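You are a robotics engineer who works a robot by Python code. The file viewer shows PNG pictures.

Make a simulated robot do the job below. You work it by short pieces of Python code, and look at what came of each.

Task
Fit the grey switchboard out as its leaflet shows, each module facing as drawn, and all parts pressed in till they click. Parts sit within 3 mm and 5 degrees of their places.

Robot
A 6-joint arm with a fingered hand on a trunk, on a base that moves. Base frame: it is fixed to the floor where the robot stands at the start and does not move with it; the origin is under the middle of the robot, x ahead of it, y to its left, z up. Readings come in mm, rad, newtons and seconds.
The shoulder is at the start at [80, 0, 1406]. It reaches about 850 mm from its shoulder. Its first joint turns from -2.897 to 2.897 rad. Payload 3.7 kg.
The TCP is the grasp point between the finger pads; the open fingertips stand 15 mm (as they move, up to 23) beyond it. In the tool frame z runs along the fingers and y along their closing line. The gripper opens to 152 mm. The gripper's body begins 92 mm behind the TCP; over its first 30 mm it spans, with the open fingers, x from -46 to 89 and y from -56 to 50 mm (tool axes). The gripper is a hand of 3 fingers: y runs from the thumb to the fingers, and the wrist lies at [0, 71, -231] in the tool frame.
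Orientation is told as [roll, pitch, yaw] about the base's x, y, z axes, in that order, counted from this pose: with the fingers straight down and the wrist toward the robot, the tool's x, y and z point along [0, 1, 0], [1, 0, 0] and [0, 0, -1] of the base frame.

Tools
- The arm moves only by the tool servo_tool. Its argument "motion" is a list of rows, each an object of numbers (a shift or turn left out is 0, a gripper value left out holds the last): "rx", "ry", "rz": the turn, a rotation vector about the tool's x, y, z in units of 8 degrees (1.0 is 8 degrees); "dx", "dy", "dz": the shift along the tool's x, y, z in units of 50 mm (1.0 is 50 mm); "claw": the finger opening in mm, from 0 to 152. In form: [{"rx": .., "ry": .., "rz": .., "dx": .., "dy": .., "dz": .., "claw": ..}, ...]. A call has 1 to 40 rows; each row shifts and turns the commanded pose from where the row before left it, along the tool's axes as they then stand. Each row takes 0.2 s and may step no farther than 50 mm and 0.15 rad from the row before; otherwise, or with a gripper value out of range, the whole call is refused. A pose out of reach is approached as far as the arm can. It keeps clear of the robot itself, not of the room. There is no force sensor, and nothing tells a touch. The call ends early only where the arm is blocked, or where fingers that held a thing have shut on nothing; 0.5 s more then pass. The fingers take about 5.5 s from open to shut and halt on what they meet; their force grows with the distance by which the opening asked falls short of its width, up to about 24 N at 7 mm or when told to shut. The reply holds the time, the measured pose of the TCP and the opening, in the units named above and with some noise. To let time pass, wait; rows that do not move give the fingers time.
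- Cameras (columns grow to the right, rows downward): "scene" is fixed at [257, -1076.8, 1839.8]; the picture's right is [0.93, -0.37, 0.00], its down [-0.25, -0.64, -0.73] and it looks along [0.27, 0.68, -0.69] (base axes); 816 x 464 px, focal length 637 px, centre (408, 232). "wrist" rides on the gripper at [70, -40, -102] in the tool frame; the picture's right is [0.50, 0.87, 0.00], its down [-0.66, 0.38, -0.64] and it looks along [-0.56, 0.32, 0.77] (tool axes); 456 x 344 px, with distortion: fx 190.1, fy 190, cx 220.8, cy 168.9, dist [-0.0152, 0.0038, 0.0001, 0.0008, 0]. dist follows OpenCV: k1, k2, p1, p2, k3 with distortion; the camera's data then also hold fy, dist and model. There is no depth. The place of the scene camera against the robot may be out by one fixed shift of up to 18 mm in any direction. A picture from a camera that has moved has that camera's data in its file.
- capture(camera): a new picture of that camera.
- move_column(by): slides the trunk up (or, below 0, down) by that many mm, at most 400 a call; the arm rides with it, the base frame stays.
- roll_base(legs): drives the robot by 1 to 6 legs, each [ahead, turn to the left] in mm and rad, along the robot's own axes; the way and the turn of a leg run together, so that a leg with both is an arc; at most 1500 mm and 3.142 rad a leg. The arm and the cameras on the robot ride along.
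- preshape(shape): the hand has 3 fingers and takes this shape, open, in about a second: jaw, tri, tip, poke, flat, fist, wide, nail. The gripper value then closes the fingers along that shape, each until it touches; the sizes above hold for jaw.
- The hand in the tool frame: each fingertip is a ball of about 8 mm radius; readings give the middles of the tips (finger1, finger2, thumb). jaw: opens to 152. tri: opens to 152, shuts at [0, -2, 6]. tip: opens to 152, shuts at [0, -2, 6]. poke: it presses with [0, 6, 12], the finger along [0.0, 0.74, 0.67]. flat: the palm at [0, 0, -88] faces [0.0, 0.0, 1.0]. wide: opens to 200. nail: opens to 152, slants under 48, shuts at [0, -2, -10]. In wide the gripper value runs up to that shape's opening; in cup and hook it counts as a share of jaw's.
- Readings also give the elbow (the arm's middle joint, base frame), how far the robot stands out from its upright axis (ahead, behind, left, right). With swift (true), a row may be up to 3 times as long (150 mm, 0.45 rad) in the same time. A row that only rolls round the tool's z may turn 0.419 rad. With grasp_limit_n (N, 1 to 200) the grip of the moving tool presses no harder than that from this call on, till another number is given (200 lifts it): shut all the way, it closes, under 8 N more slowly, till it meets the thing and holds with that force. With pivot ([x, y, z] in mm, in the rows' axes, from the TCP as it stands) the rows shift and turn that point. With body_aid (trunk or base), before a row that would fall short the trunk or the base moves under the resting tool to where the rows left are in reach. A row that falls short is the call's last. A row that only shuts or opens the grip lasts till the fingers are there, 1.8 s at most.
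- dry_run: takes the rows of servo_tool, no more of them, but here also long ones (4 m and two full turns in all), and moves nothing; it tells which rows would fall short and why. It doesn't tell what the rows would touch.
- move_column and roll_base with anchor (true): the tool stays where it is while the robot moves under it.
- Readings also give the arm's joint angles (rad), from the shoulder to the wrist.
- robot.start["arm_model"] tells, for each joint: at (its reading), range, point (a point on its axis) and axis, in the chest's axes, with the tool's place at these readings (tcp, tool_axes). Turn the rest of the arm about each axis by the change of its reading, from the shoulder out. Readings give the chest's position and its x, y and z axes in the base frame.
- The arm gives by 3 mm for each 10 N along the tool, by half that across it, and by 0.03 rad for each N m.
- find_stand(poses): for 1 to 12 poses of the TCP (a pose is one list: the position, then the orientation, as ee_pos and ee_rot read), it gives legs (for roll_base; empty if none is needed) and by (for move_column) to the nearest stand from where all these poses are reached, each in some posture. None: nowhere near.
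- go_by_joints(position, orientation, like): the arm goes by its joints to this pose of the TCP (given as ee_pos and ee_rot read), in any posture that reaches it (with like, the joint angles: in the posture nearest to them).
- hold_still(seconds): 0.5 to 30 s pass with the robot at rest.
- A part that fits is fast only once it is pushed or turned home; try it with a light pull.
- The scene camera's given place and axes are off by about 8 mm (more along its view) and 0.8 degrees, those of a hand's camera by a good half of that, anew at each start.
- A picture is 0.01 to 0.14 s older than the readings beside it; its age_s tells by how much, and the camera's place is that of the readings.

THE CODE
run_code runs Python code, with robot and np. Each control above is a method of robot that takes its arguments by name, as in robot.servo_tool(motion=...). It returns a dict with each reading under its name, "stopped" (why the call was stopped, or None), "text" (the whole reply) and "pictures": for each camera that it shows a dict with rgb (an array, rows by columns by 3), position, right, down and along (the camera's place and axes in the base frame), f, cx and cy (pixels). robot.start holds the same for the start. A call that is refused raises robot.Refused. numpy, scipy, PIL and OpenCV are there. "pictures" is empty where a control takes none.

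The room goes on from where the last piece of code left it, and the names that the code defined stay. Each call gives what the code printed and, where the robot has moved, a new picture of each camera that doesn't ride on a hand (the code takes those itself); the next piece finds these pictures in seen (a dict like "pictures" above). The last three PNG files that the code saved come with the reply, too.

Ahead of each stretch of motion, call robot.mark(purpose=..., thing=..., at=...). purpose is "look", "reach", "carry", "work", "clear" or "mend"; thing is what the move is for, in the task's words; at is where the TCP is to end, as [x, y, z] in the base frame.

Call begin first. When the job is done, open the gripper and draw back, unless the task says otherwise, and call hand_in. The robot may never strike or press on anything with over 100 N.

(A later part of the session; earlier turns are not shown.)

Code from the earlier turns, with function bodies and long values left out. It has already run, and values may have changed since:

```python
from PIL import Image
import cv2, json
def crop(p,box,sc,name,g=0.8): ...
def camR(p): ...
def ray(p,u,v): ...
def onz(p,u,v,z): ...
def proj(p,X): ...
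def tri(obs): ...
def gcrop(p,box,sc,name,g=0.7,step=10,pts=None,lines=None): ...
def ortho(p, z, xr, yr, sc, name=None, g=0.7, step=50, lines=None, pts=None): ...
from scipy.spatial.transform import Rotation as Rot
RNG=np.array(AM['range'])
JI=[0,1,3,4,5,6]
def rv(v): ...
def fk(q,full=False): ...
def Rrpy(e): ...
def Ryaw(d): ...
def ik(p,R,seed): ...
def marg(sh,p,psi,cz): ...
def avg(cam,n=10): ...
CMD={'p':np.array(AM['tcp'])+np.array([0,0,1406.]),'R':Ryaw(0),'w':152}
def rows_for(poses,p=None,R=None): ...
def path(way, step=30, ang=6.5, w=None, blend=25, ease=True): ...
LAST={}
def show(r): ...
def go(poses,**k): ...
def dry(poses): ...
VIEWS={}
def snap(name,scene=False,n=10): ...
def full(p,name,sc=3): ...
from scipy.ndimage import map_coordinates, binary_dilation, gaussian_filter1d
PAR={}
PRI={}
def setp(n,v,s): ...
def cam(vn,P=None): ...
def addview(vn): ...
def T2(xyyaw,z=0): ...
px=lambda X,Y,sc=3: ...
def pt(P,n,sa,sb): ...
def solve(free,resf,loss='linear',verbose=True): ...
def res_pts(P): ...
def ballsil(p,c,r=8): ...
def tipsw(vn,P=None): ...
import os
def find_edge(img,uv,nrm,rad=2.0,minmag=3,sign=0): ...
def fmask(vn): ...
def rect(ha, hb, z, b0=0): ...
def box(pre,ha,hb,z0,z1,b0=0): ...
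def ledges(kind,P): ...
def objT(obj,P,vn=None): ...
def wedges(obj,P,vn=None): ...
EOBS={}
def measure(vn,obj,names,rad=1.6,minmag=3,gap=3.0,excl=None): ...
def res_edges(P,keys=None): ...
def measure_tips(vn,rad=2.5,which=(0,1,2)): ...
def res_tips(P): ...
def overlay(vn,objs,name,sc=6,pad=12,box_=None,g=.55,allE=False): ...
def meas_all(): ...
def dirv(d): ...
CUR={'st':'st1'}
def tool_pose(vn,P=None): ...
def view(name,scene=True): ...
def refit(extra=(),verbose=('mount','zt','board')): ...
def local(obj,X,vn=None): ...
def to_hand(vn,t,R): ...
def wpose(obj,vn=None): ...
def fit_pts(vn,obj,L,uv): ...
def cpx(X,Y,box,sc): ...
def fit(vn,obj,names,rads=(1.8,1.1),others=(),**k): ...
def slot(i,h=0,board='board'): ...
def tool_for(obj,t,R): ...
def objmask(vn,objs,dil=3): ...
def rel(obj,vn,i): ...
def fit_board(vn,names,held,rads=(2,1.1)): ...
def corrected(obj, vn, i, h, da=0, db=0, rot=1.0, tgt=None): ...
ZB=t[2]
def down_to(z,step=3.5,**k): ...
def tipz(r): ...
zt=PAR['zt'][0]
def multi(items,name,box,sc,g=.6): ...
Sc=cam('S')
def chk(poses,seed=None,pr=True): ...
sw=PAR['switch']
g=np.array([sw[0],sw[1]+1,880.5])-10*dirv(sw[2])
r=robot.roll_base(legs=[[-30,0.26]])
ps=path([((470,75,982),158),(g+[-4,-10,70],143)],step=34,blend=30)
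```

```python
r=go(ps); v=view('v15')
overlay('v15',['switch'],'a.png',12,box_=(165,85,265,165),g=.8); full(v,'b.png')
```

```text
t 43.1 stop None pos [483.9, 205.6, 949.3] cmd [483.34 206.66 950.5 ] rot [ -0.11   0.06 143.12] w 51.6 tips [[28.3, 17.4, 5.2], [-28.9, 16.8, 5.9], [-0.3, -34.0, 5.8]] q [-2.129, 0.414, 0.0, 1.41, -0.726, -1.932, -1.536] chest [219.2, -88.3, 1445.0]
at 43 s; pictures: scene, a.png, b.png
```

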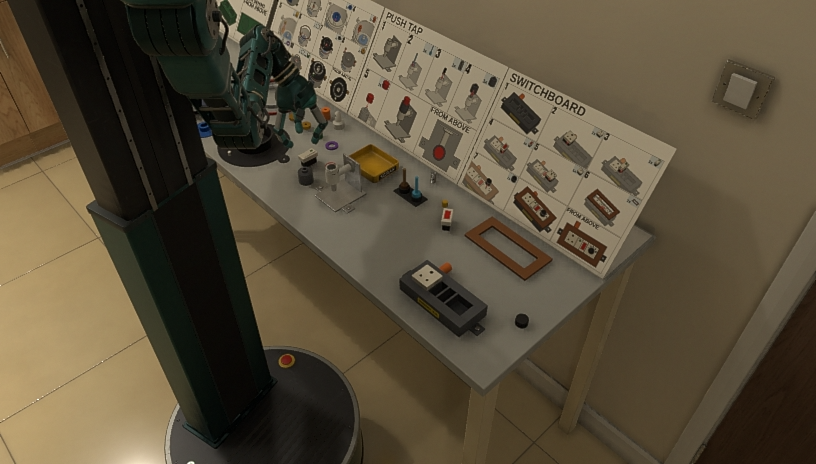

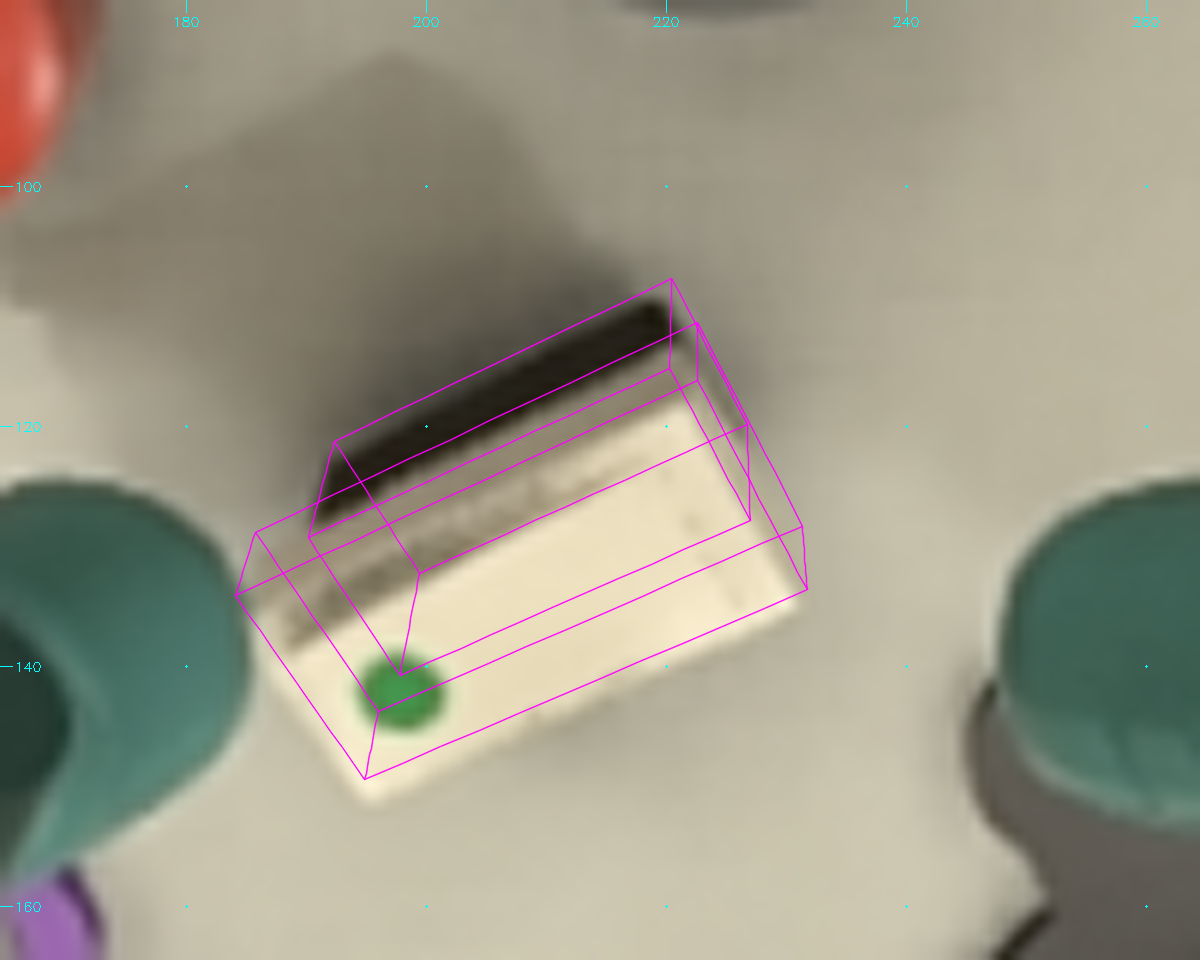

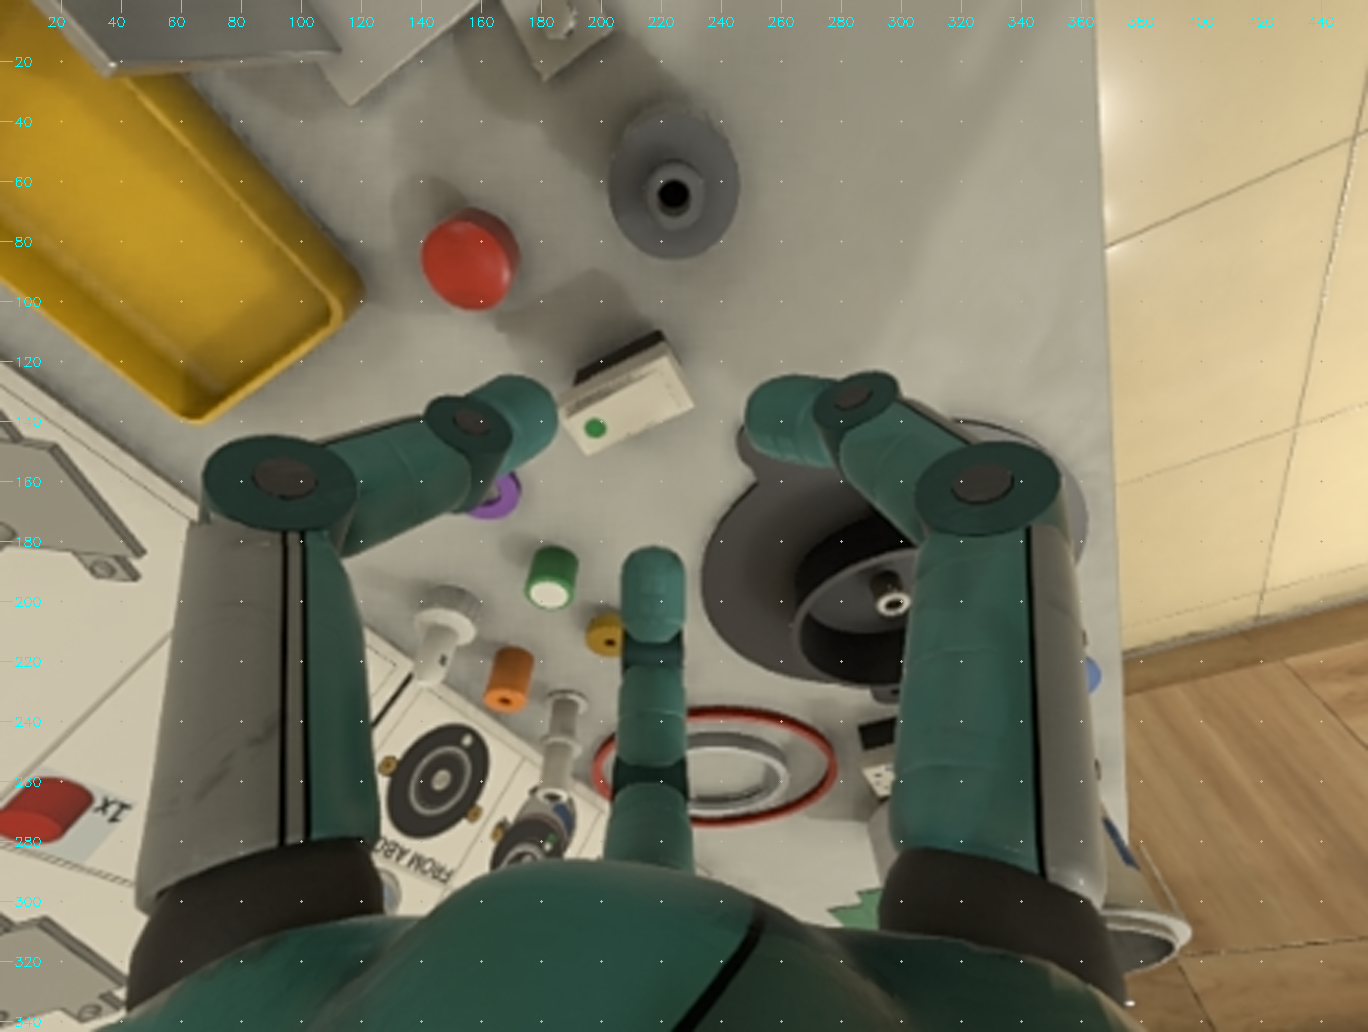

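```python
del EOBS[('S','switch')]
setp('switch',PAR['switch']+[1,1.5,0],[5,5,5])
fit('v15','switch','obr kbr otn otl:0:0.45 kvfr otr:0.6:1',rads=(1.3,1),gap=2)
sw=PAR['switch']; g=np.array([sw[0],sw[1],881.8])-10*dirv(sw[2])
robot.mark(purpose='reach',thing='switch module',at=g.tolist())
r=go(path([(g,sw[2]+120)],step=20,w=46)); v=view('v16')
overlay('v16',['switch'],'a.png',10,box_=(150,110,280,210),g=.8)
```

```text
switch [497.8  220.91  20.55] +- [0.1  0.08 0.33]
rms 0.6128072079246217 {'obr': 18, 'kbr': 14, 'otn': 8, 'otl': 8, 'kvfr': 3, 'otr': 8}
t 44.6 stop None pos [487.6, 217.4, 882.7] cmd [488.44 217.4  881.8 ] rot [ -0.06  -0.23 140.66] w 45.5 tips [[26.5, 16.0, 6.8], [-27.4, 14.7, 5.9], [0.1, -32.9, 5.7]] q [-2.128, 0.471, 0.0, 1.061, -0.67, -1.731, -1.311] chest [219.1, -88.0, 1445.0]
at 45 s; pictures: scene, a.png
```

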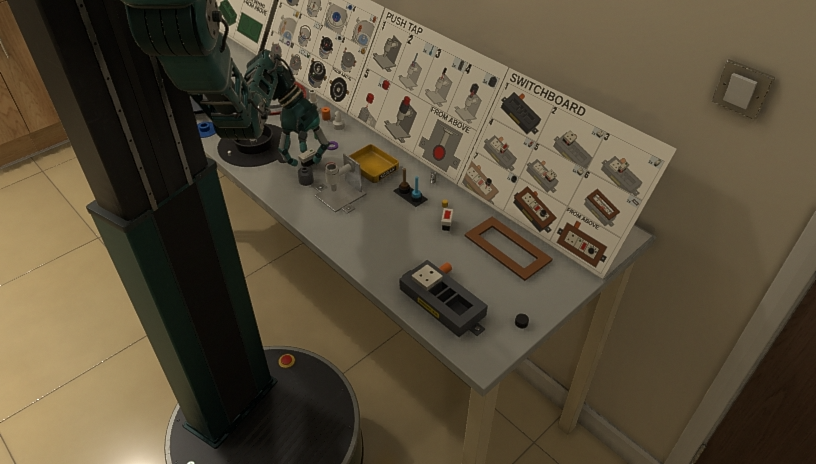

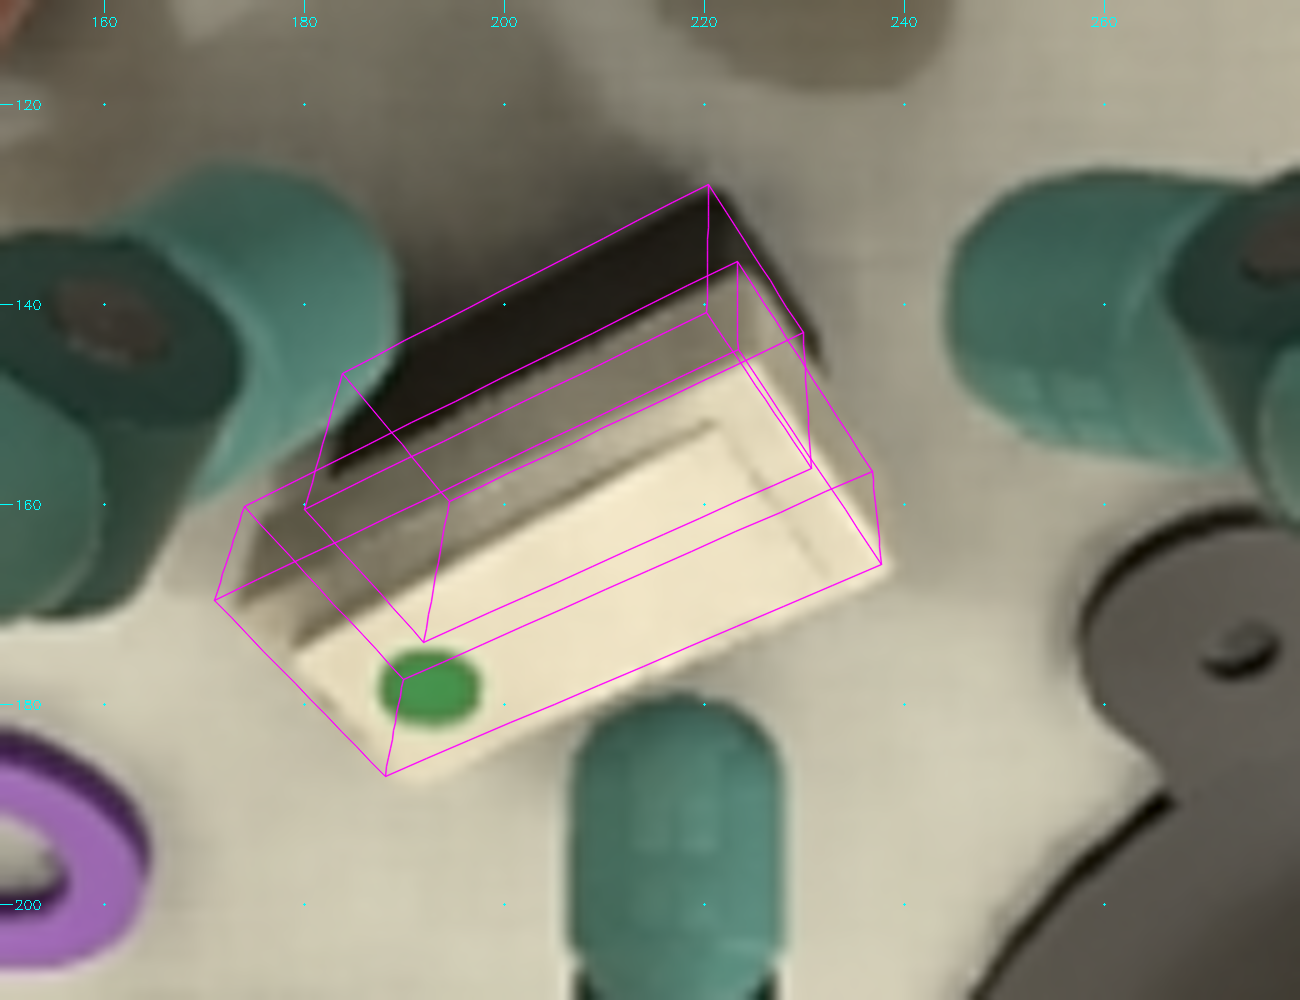

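```python
del EOBS[('v15','switch')]
WE='obr kbr otn otl:0:0.45 kvfr otr:0.5:1 kbn ovfr'
PAR['switch'][:2]+=(-1.3*dirv(20)+.6*dirv(110))[:2]
fit('v16','switch',WE,rads=(1.5,1),gap=2); print(local('switch',tipsw('v16')))
r=go([(CMD['p'],CMD['R'],19)],grasp_limit_n=14); v=view('v17')
print(local('switch',tipsw('v17')))
overlay('v17',['switch'],'a.png',10,box_=(150,110,280,210),g=.7)
```

```text
switch [496.73 221.56  21.02] +- [0.06 0.06 0.24]
rms 0.7507442780987658 {'obr': 26, 'kbr': 15, 'otn': 11, 'otl': 12, 'kvfr': 1, 'otr': 14, 'kbn': 7, 'ovfr': 3}
[[-40.96   0.22  26.48]
 [  6.53  25.74  27.43]
 [  6.17 -29.23  27.41]]
t 45.9 stop None pos [487.0, 215.5, 882.0] cmd [488.44 217.4  881.8 ] rot [ -0.06  -0.23 140.66] w 26.4 tips [[13.6, 9.1, 3.9], [-16.7, 9.9, 4.5], [0.3, -18.5, 5.1]] q [-2.128, 0.468, 0.0, 1.066, -0.67, -1.733, -1.312] chest [219.2, -87.9, 1445.0]
[[-27.58  -0.97  28.66]
 [ -1.64  14.71  28.1 ]
 [ -2.37 -18.38  27.37]]
at 46 s; pictures: scene, a.png
```

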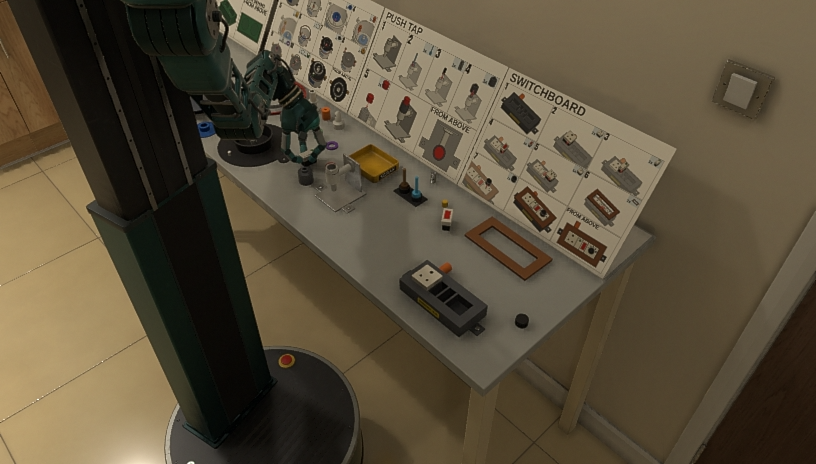

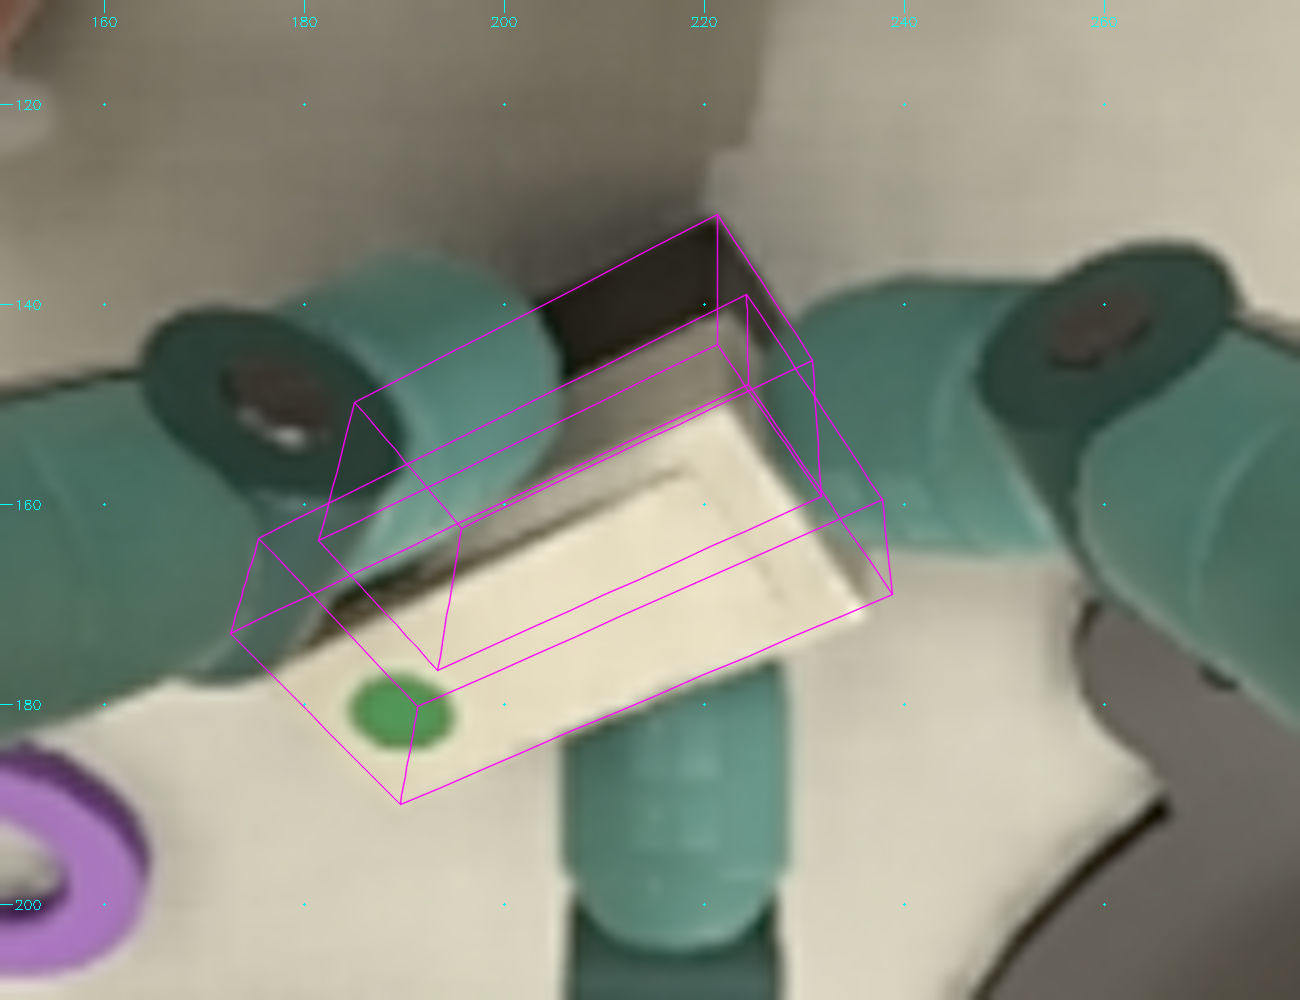

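```python
_ledges=ledges
setp('rock',[-17.5,17.5,8,1.0,4.3,12],[2,2,2,1,2,3]) # near a, far a, half width, h near, h far, dot a
setp('lens',[14,7,1.0,0],[2,2,1,2])
def ledges(kind,P):
    E=_ledges(kind,P); H=P['mdim'][3]
    if kind=='switch':
        a0,a1,hb,h0,h1,_=P['rock']; c=[(a0,-hb,H+h0),(a0,hb,H+h0),(a1,hb,H+h1),(a1,-hb,H+h1)]
        E.update({'r'+k:np.array([c[i],c[(i+1)%4]],float) for i,k in enumerate('nlfr')})
    if kind=='lamp':
        l=P['lens']; E.update({k:e+[l[3],0,0] for k,e in box('r',l[0],l[1],H,H+l[2]).items()})
    return E
def dotL(P):
    a0,a1,hb,h0,h1,da=P['rock']; return [da,0,P['mdim'][3]+h0+(h1-h0)*(da-a0)/(a1-a0)+.1]
DOT={}
def meas_dot(vn,obj):
    p=cam(vn); u,v=np.round(proj(p,objT(obj,PAR,vn)(dotL(PAR)))[0]).astype(int); a=p['rgb'][v-10:v+11,u-11:u+12]
    s=(a[...,1]-np.maximum(a[...,0],a[...,2])); n,lab,st,ce=cv2.connectedComponentsWithStats((s>s.max()*.6).astype(np.uint8)); i=1+st[1:,4].argmax()
    m=binary_dilation(lab==i,iterations=2); ring=binary_dilation(m,iterations=1)&~m; w=np.clip((np.median(a[...,0][ring])-a[...,0]),0,None)*m
    Y,X=np.mgrid[:a.shape[0],:a.shape[1]]; DOT[(vn,obj)]=np.array([(X*w).sum()/w.sum()+u-11,(Y*w).sum()/w.sum()+v-10])
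_res_edges=res_edges
def res_edges(P,keys=None):
    r=[_res_edges(P,keys)]
    for (vn,obj),uv in DOT.items():
        if (vn,obj) in (keys or EOBS): r.append((proj(cam(vn,P),objT(obj,P,vn)(dotL(P)))[0]-uv)/.12)
    return np.concatenate(r)
_fmask=fmask
def fmask(vn):
    if vn[0]=='S': return _fmask(vn)
    v=VIEWS[vn]
    if 'mask' not in v:
        a=v['rgb']; b=a.copy(); dot=binary_dilation((a[...,1]>a[...,0]*1.5)&(a[...,1]>a[...,2]*1.5)&(a[...,1]>60),iterations=2); b[dot]=128
        v['rgb']=b; v['mask']=_fmask(vn); v['rgb']=a
    return v['mask']
WE2=WE+' rr:0.1:0.9 rl:0.8:1 otf:0.55:1'
PRI['t_v15'][1][:3]=1.0
for rad in (1.6,1.0):
    measure('v16','switch',WE2,rad=rad,gap=2); meas_dot('v16','switch'); measure('v15','switch','obr kbr otn otl:0:0.4 kvfr rr:0.1:0.5 rl:0.8:1',rad=rad+.3,gap=2); meas_dot('v15','switch')
    keys=[k for k in EOBS if k[1] in('switch','lamp','socket')]
    solve(['switch','rock','mdim','t_v15','t_v16','lamp','socket'],lambda P:res_edges(P,keys),verbose=rad==1.0)
overlay('v16',['switch'],'a.png',10,box_=(150,110,280,210),g=.8)
o,R=wpose('switch'); setp('switch@h',to_hand('v17',o,R),[10,10,10,10,10,10]); m=PAR['mdim']; bx=(150,110)
fit_pts('v17','switch@h',[(-m[0]/2,-m[2]/2,m[3]),(-m[0]/2,m[2]/2,m[3]),(-m[0]/2,-m[2]/2,m[3]-m[4]),(-m[5]/2,-m[7]/2,0),dotL(PAR)],[cpx(*q,bx,10) for q in [(725,402),(870,614),(728,310),(718,215),(402,712)]])
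meas_dot('v17','switch@h'); WH='obr kbr otn otl:0:0.45 otr:0.6:1 kbn obn ovnr rr:0.1:0.9 rl:0.8:1'
fit('v17','switch@h',WH,rads=(1.3,1),gap=2)
o,R=wpose('switch@h','v17'); print(o,Rot.from_matrix(R).as_euler('xyz',degrees=True)); print(local('switch@h',tipsw('v17'),'v17'))
overlay('v17',['switch@h'],'b.png',10,box_=(150,110,280,210),g=.8)
```

```text
switch [496.86 221.53  21.37] +- [0.45 0.49 0.2 ]
rock [-17.76  17.42   8.07   1.75   4.83  11.3 ] +- [1.98 1.99 0.08 0.39 0.27 0.13]
mdim [44.65 44.07 21.7  30.84 11.52 37.08 39.59 17.23] +- [0.07 0.08 0.11 0.1  0.1  0.17 0.15 0.2 ]
t_v15 [-0.65  0.36  0.01  0.02  0.04 -0.03] +- [0.47 0.52 0.61 0.11 0.11 0.11]
t_v16 [ 0.17 -0.1  -0.22  0.02 -0.1   0.03] +- [0.45 0.45 0.28 0.11 0.11 0.11]
lamp [ 729.76 -116.32   58.7 ] +- [0.13 0.15 0.42]
socket [ 634.89 -105.15   15.24] +- [0.05 0.07 0.1 ]
switch@h [  -4.06  -10.15  -31.76    0.04    3.65 -119.94] +- [0.14 0.19 0.26 0.2  0.24 0.22]
rms 0.33584461977221214 {'obr': 7, 'kbr': 8, 'otn': 5, 'otl': 4, 'otr': 8, 'kbn': 5, 'obn': 1, 'ovnr': 2, 'rr': 18, 'rl': 3}
[496.5  220.88 850.23] [ 0.27  3.72 20.74]
[[-28.87  -0.43  26.07]
 [ -3.03  15.39  27.11]
 [ -3.55 -17.71  26.5 ]]
at 46 s; pictures: a.png, b.png
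```

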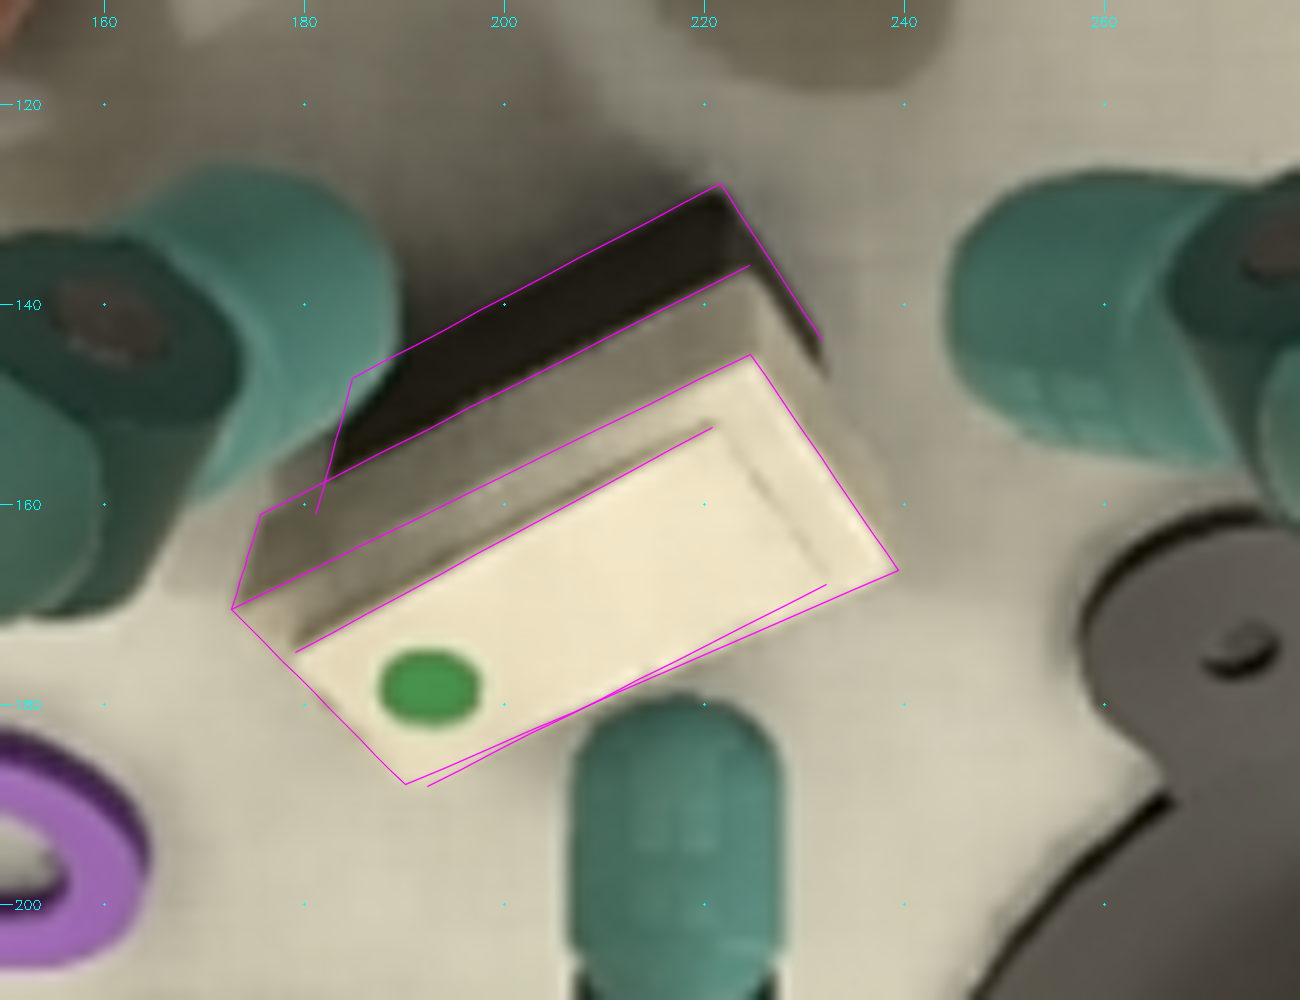

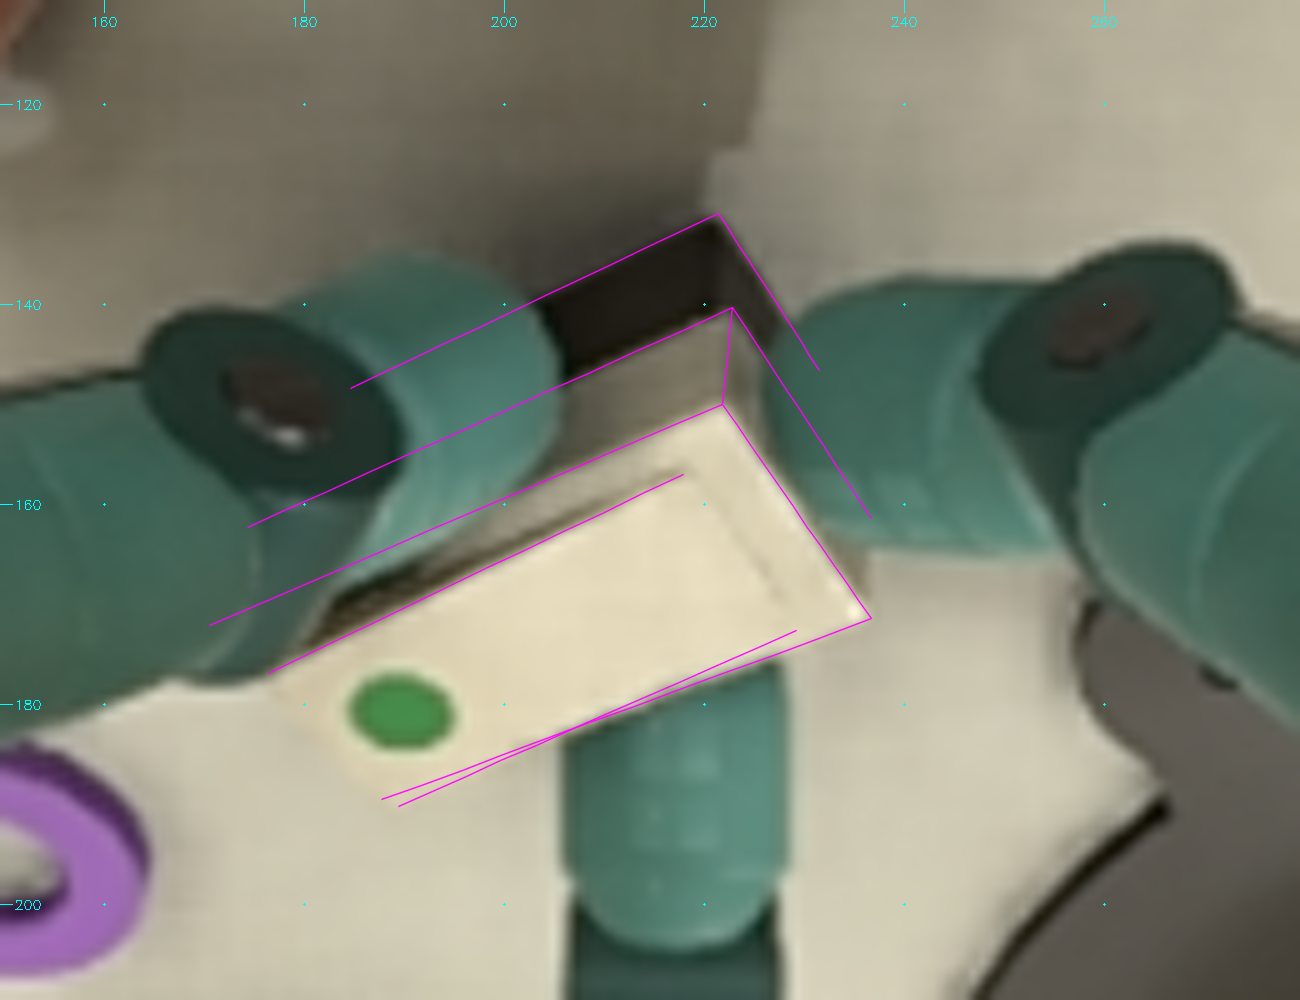

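```python
tp,TR=tool_for('switch@h',*slot(1,7))
robot.mark(purpose='carry',thing='switch module',at=(tp-[0,0,11]).tolist())
ps=path([(CMD['p']+[-2,-3,62],143),((447,112,984),165),((470,-20,990),160),(tp+[-6,8,32],TR),(tp,TR)],step=34,blend=24)
chk(ps); d=robot.dry_run(motion=rows_for(ps))['text']; print(len(ps),d)
if d.startswith('every'):
    r=go(ps); v=view('v18')
    overlay('v18',['switch@h','board','socket@w'],'a.png',6,box_=(100,30,300,230),g=.6)
```

```text
5:13 5:7 5:5 5:4 5:4 5:5 5:5 5:7 5:9 5:12 3:11 3:11 3:12 3:14 3:16 6:16 6:13 6:10 6:8 6:7 6:7
21 every row is in reach
fingertips at the last pose, as now bent (base frame): [[599.0, -323.0, 913.0], [617.0, -298.0, 914.0], [629.0, -329.0, 914.0]]
t 50.6 stop None pos [614.2, -317.5, 920.0] cmd [ 613.28 -316.58  918.57] rot [ -3.32   1.43 141.58] w 26.4 tips [[13.8, 8.6, 5.1], [-16.7, 9.7, 4.5], [0.3, -18.5, 5.1]] q [-0.511, 0.035, 0.0, 1.827, -0.126, -1.145, -2.871] chest [219.0, -87.9, 1445.0]
at 51 s; pictures: scene, a.png
```

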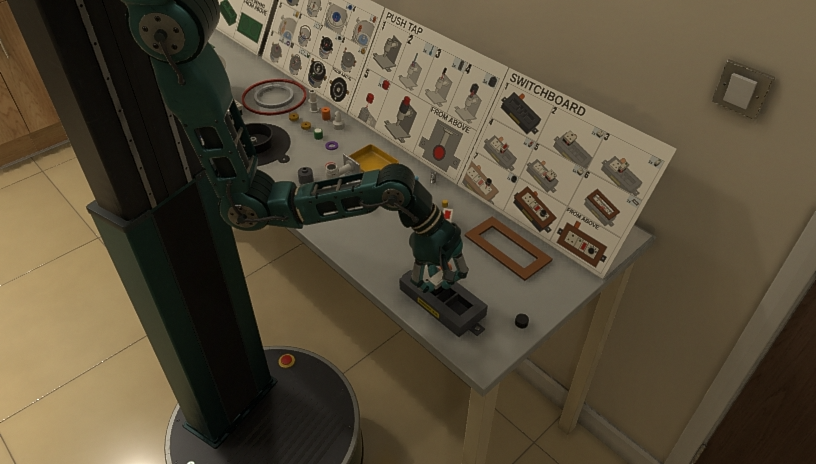

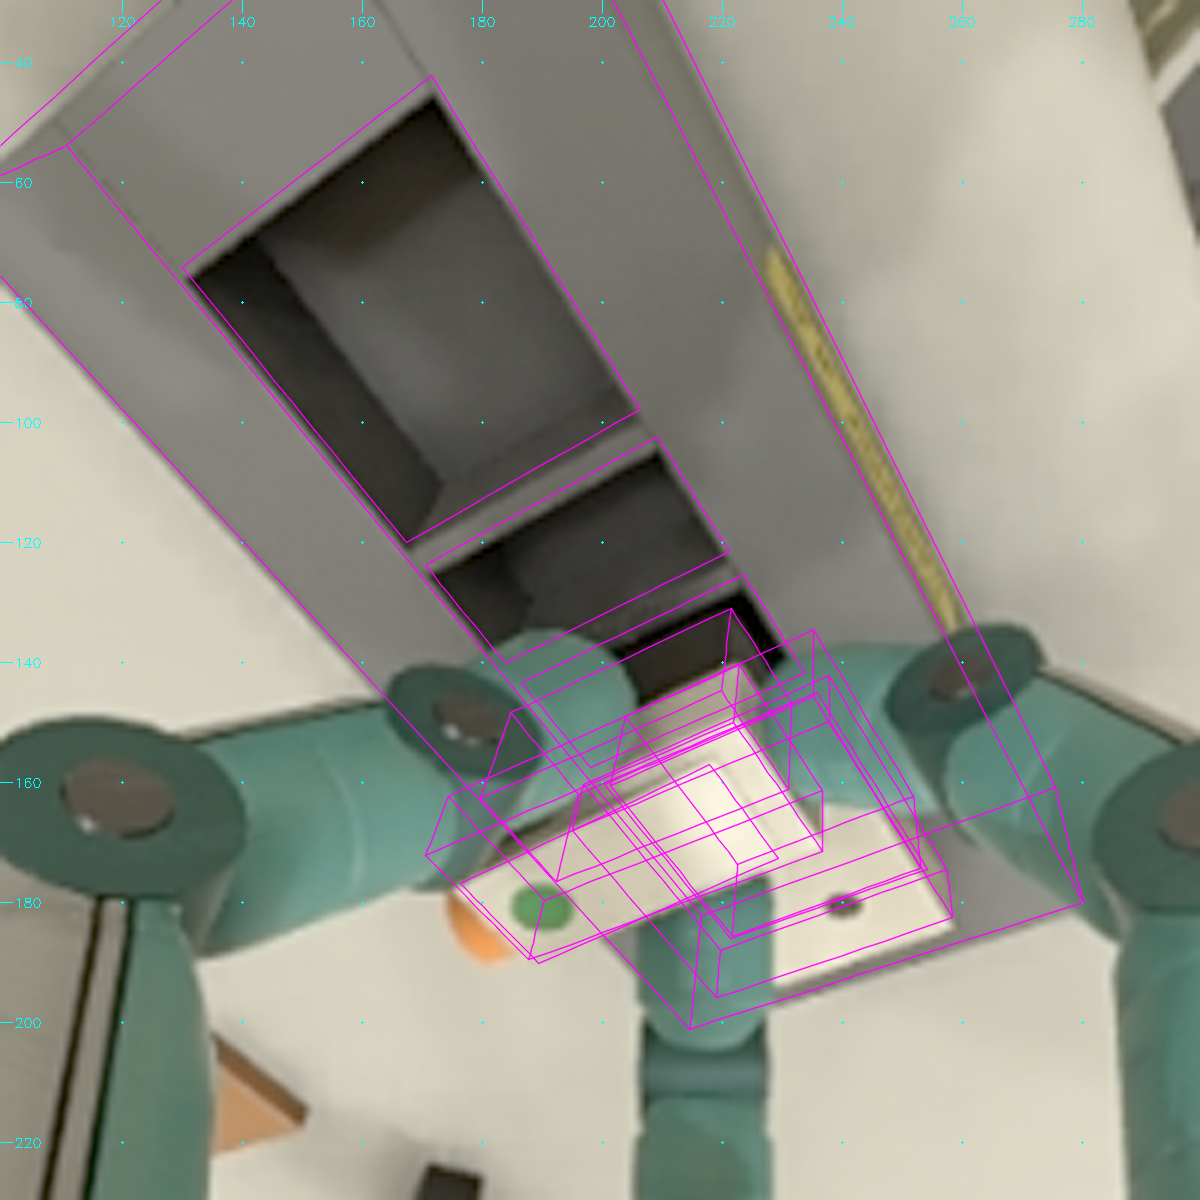

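```python
def fit_board(vn,names,held,rads=(3,1.5,1.1),loose=True):
    if loose: PRI['t_'+vn][1][:]=[1.5,1.5,.8,.15,.15,.25]
    for rad in rads:
        measure(vn,'board',names,rad=rad,minmag=2,excl=objmask(vn,held)); r_=solve(['t_'+vn],lambda P:res_edges(P,[(vn,'board')]),verbose=rad==rads[-1])
    print('board rms',np.sqrt(np.mean(r_**2)))
PAR['st2'][:2]=(-1.5*dirv(111.7))[:2]
BE1='otf obn:0:0.25 otr:0:0.3 otl '+' '.join('p%d%s'%(i,k) for i in (2,3) for k in 'nlfr')
fit_board('v18',BE1,['switch@h','socket@w'],rads=(1.8,1.1))
x0=PAR['switch@h'].copy(); meas_dot('v18','switch@h'); print(DOT[('v18','switch@h')]-DOT[('v17','switch@h')])
fit('v18','switch@h','obr otn otl:0.2:0.45 otr:0.6:1 obn rr:0.1:0.9 rl:0.8:1',rads=(1.,),gap=2,others=[('v17','switch@h')]); print('change',PAR['switch@h']-x0)
rel('switch@h','v18',1); print('true-cmd',tool_pose('v18')[0]-CMD['p'])
overlay('v18',['switch@h','board'],'a.png',8,box_=(120,35,290,205),g=.45)
```

```text
t_v18 [-0.64  0.05 -0.72 -0.    0.01  0.18] +- [0.1  0.08 0.1  0.08 0.09 0.07]
board rms 0.3195920062673413
[0.49 0.05]
switch@h [  -3.95  -10.17  -31.68    0.4     3.35 -119.61] +- [0.12 0.18 0.22 0.19 0.23 0.2 ]
rms 0.7207515834472746 {'obr': 7, 'otn': 5, 'otr': 9, 'obn': 1, 'rr': 18, 'rl': 3}
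change [ 0.12 -0.02  0.08  0.36 -0.3   0.32]
switch@h in slot frame: a,b,z [-0.15 -2.02  7.77] rpy [ 0.8  -0.23  0.49]
true-cmd [ 0.83 -2.26  0.7 ]
at 51 s; pictures: a.png
```

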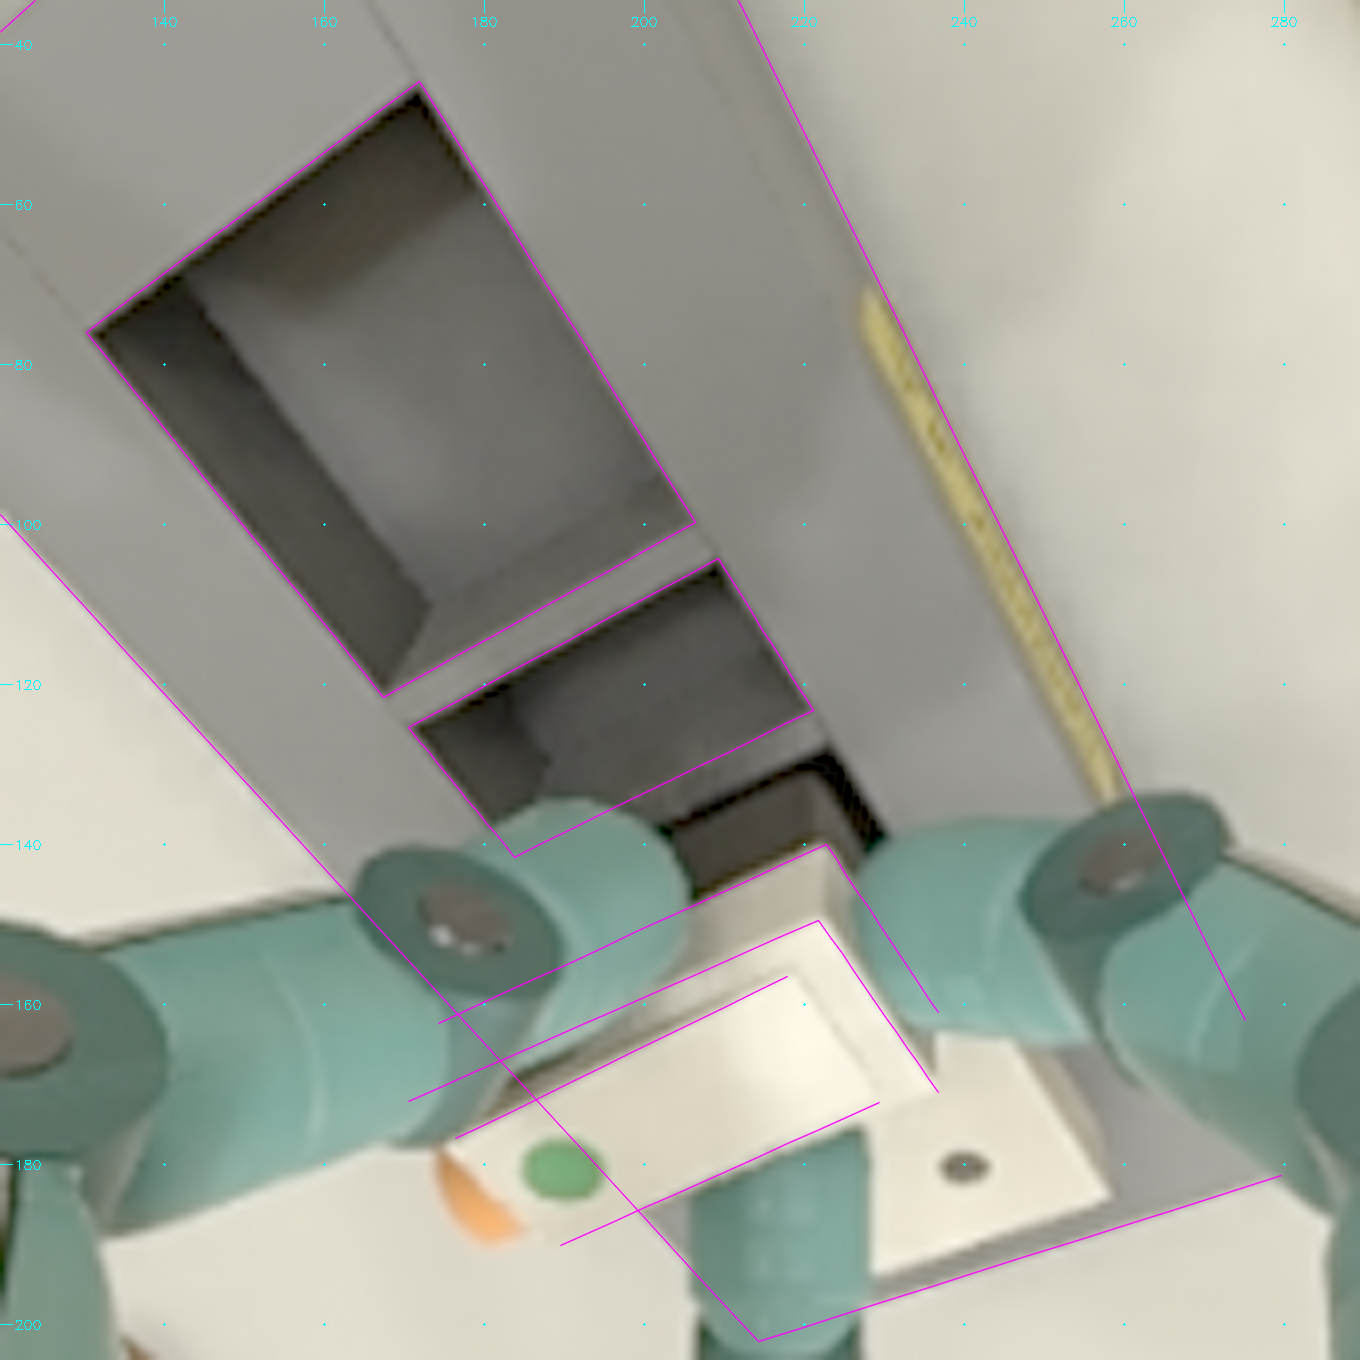

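```python
WH2='obr otn otl:0.2:0.45 otr:0.6:1 obn rr:0.1:0.9 rl:0.8:1'
tp,TR=corrected('switch@h','v18',1,2.0,rot=.6)
r=go(path([(tp,TR)],step=4)); v=view('v19')
fit_board('v19',BE1,['switch@h','socket@w'],rads=(2.2,1.1))
meas_dot('v19','switch@h'); print(DOT[('v19','switch@h')]-DOT[('v18','switch@h')])
fit('v19','switch@h',WH2,rads=(1.,),gap=2,others=[('v17','switch@h'),('v18','switch@h')])
rel('switch@h','v19',1); print('true-cmd',tool_pose('v19')[0]-CMD['p'])
overlay('v19',['switch@h','board'],'a.png',10,box_=(160,95,270,205),g=.45)
```

```text
t 51.5 stop None pos [613.0, -314.7, 913.4] cmd [ 612.61 -314.32  912.84] rot [ -2.98   2.18 141.64] w 27.1 tips [[13.8, 8.6, 5.1], [-16.7, 9.7, 4.5], [0.3, -18.5, 5.1]] q [-0.525, 0.017, 0.0, 1.822, -0.147, -1.115, -2.854] chest [219.2, -88.1, 1445.0]
t_v19 [-0.79  0.38  0.31  0.    0.02  0.05] +- [0.09 0.08 0.1  0.08 0.09 0.07]
board rms 0.2667977424583689
[0.15 0.38]
switch@h [  -3.98  -10.16  -31.49    0.47    3.   -119.5 ] +- [0.11 0.17 0.19 0.17 0.22 0.18]
rms 0.7960202882998728 {'obr': 7, 'otn': 5, 'otr': 8, 'obn': 1, 'rr': 18, 'rl': 1}
switch@h in slot frame: a,b,z [-0.21  0.9   2.39] rpy [ 0.05 -0.65  0.52]
true-cmd [ 0.15 -1.39  0.87]
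at 51 s; pictures: scene, a.png
```

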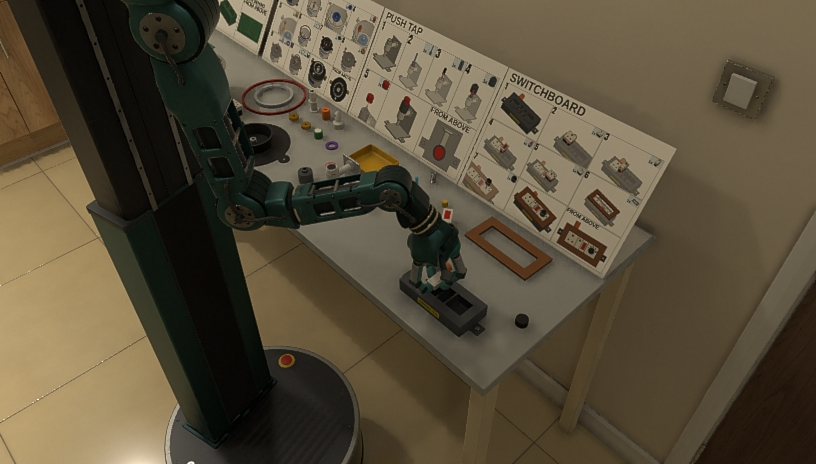

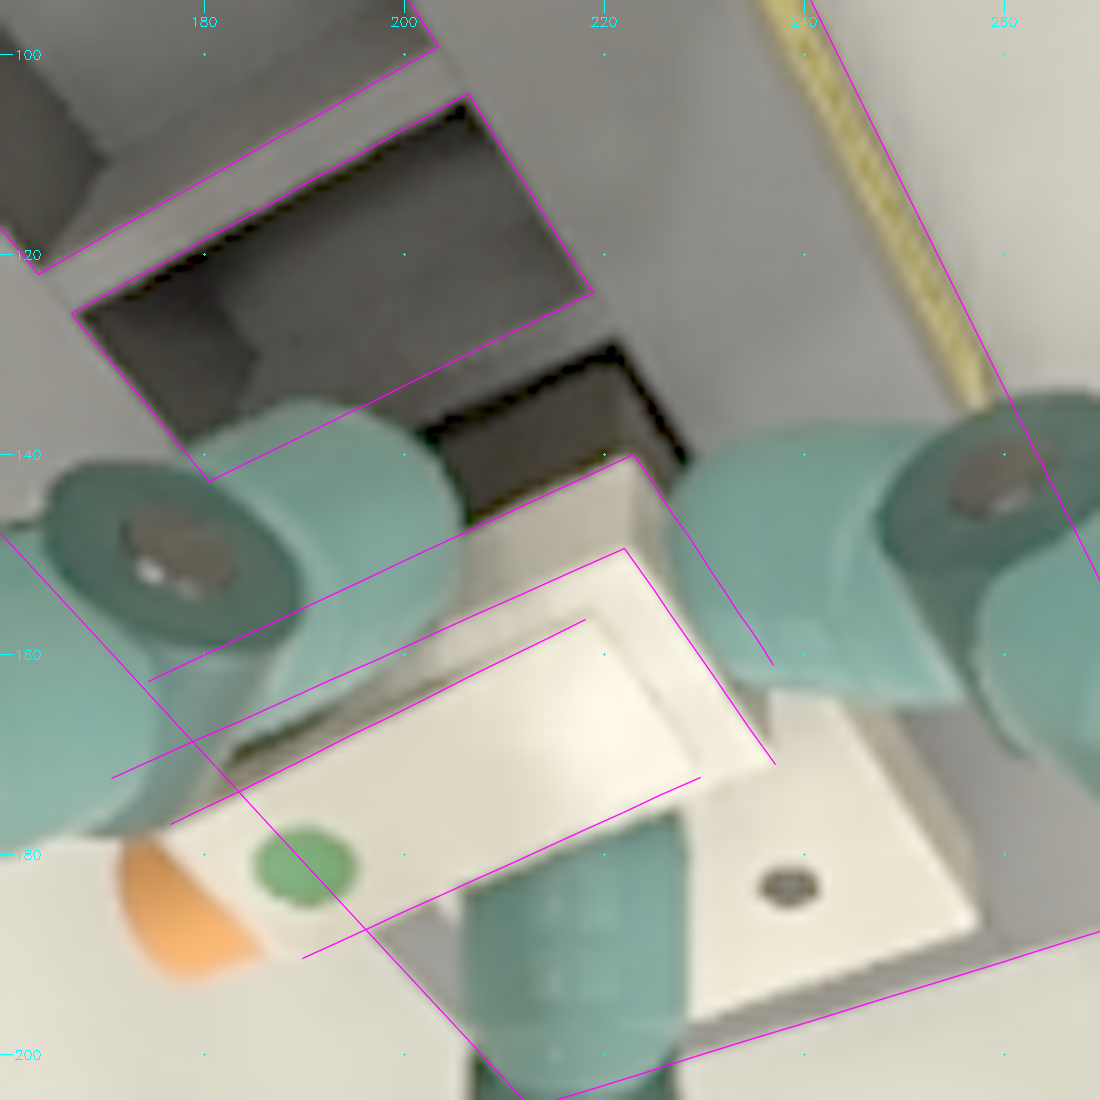

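```python
p=CMD['p']-0.55*dirv(111.7)+0.1*dirv(21.7)
r=go([(p+[0,0,-d],CMD['R'],None) for d in (1.0,2.5,4.5,6.5)]); v=view('v20')
fit_board('v20',BE1,['switch@h','socket@w'],rads=(2.2,1.1))
meas_dot('v20','switch@h'); print(DOT[('v20','switch@h')]-DOT[('v19','switch@h')])
setp('switch@h2',PAR['switch@h'],[.7,.7,1,1,2,1]); meas_dot('v20','switch@h2')
fit('v20','switch@h2',WH2,rads=(1.5,1.),gap=2)
rel('switch@h2','v20',1); print('true-cmd',tool_pose('v20')[0]-CMD['p'],'tips over board',tipsw('v20')[:,2]-ZB)
overlay('v20',['switch@h2','board'],'a.png',10,box_=(160,95,270,205),g=.45)
```

```text
t 52.8 stop None pos [613.1, -315.8, 906.8] cmd [ 612.91 -314.79  906.34] rot [ -2.98   2.18 141.64] w 27.8 tips [[14.7, 8.4, 4.2], [-15.8, 9.3, 3.1], [0.3, -18.5, 5.1]] q [-0.524, 0.017, 0.0, 1.796, -0.147, -1.087, -2.852] chest [218.5, -88.5, 1445.5]
t_v20 [-0.7   0.97  0.15 -0.03  0.02  0.04] +- [0.08 0.07 0.09 0.08 0.09 0.07]
board rms 0.2268268801393242
[-0.17 -0.02]
switch@h2 [  -4.07  -10.79  -31.42    0.95    1.77 -119.43] +- [0.28 0.49 0.37 0.4  0.68 0.42]
rms 0.42113051247126865 {'obr': 7, 'otn': 3, 'otr': 9, 'obn': 1, 'rr': 18, 'rl': 4}
switch@h2 in slot frame: a,b,z [ 0.35  0.57 -4.27] rpy [ 0.5  -1.86  0.59]
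true-cmd [ 0.05 -1.43  0.6 ] tips over board [21.12 23.74 21.98]
at 53 s; pictures: scene, a.png
```

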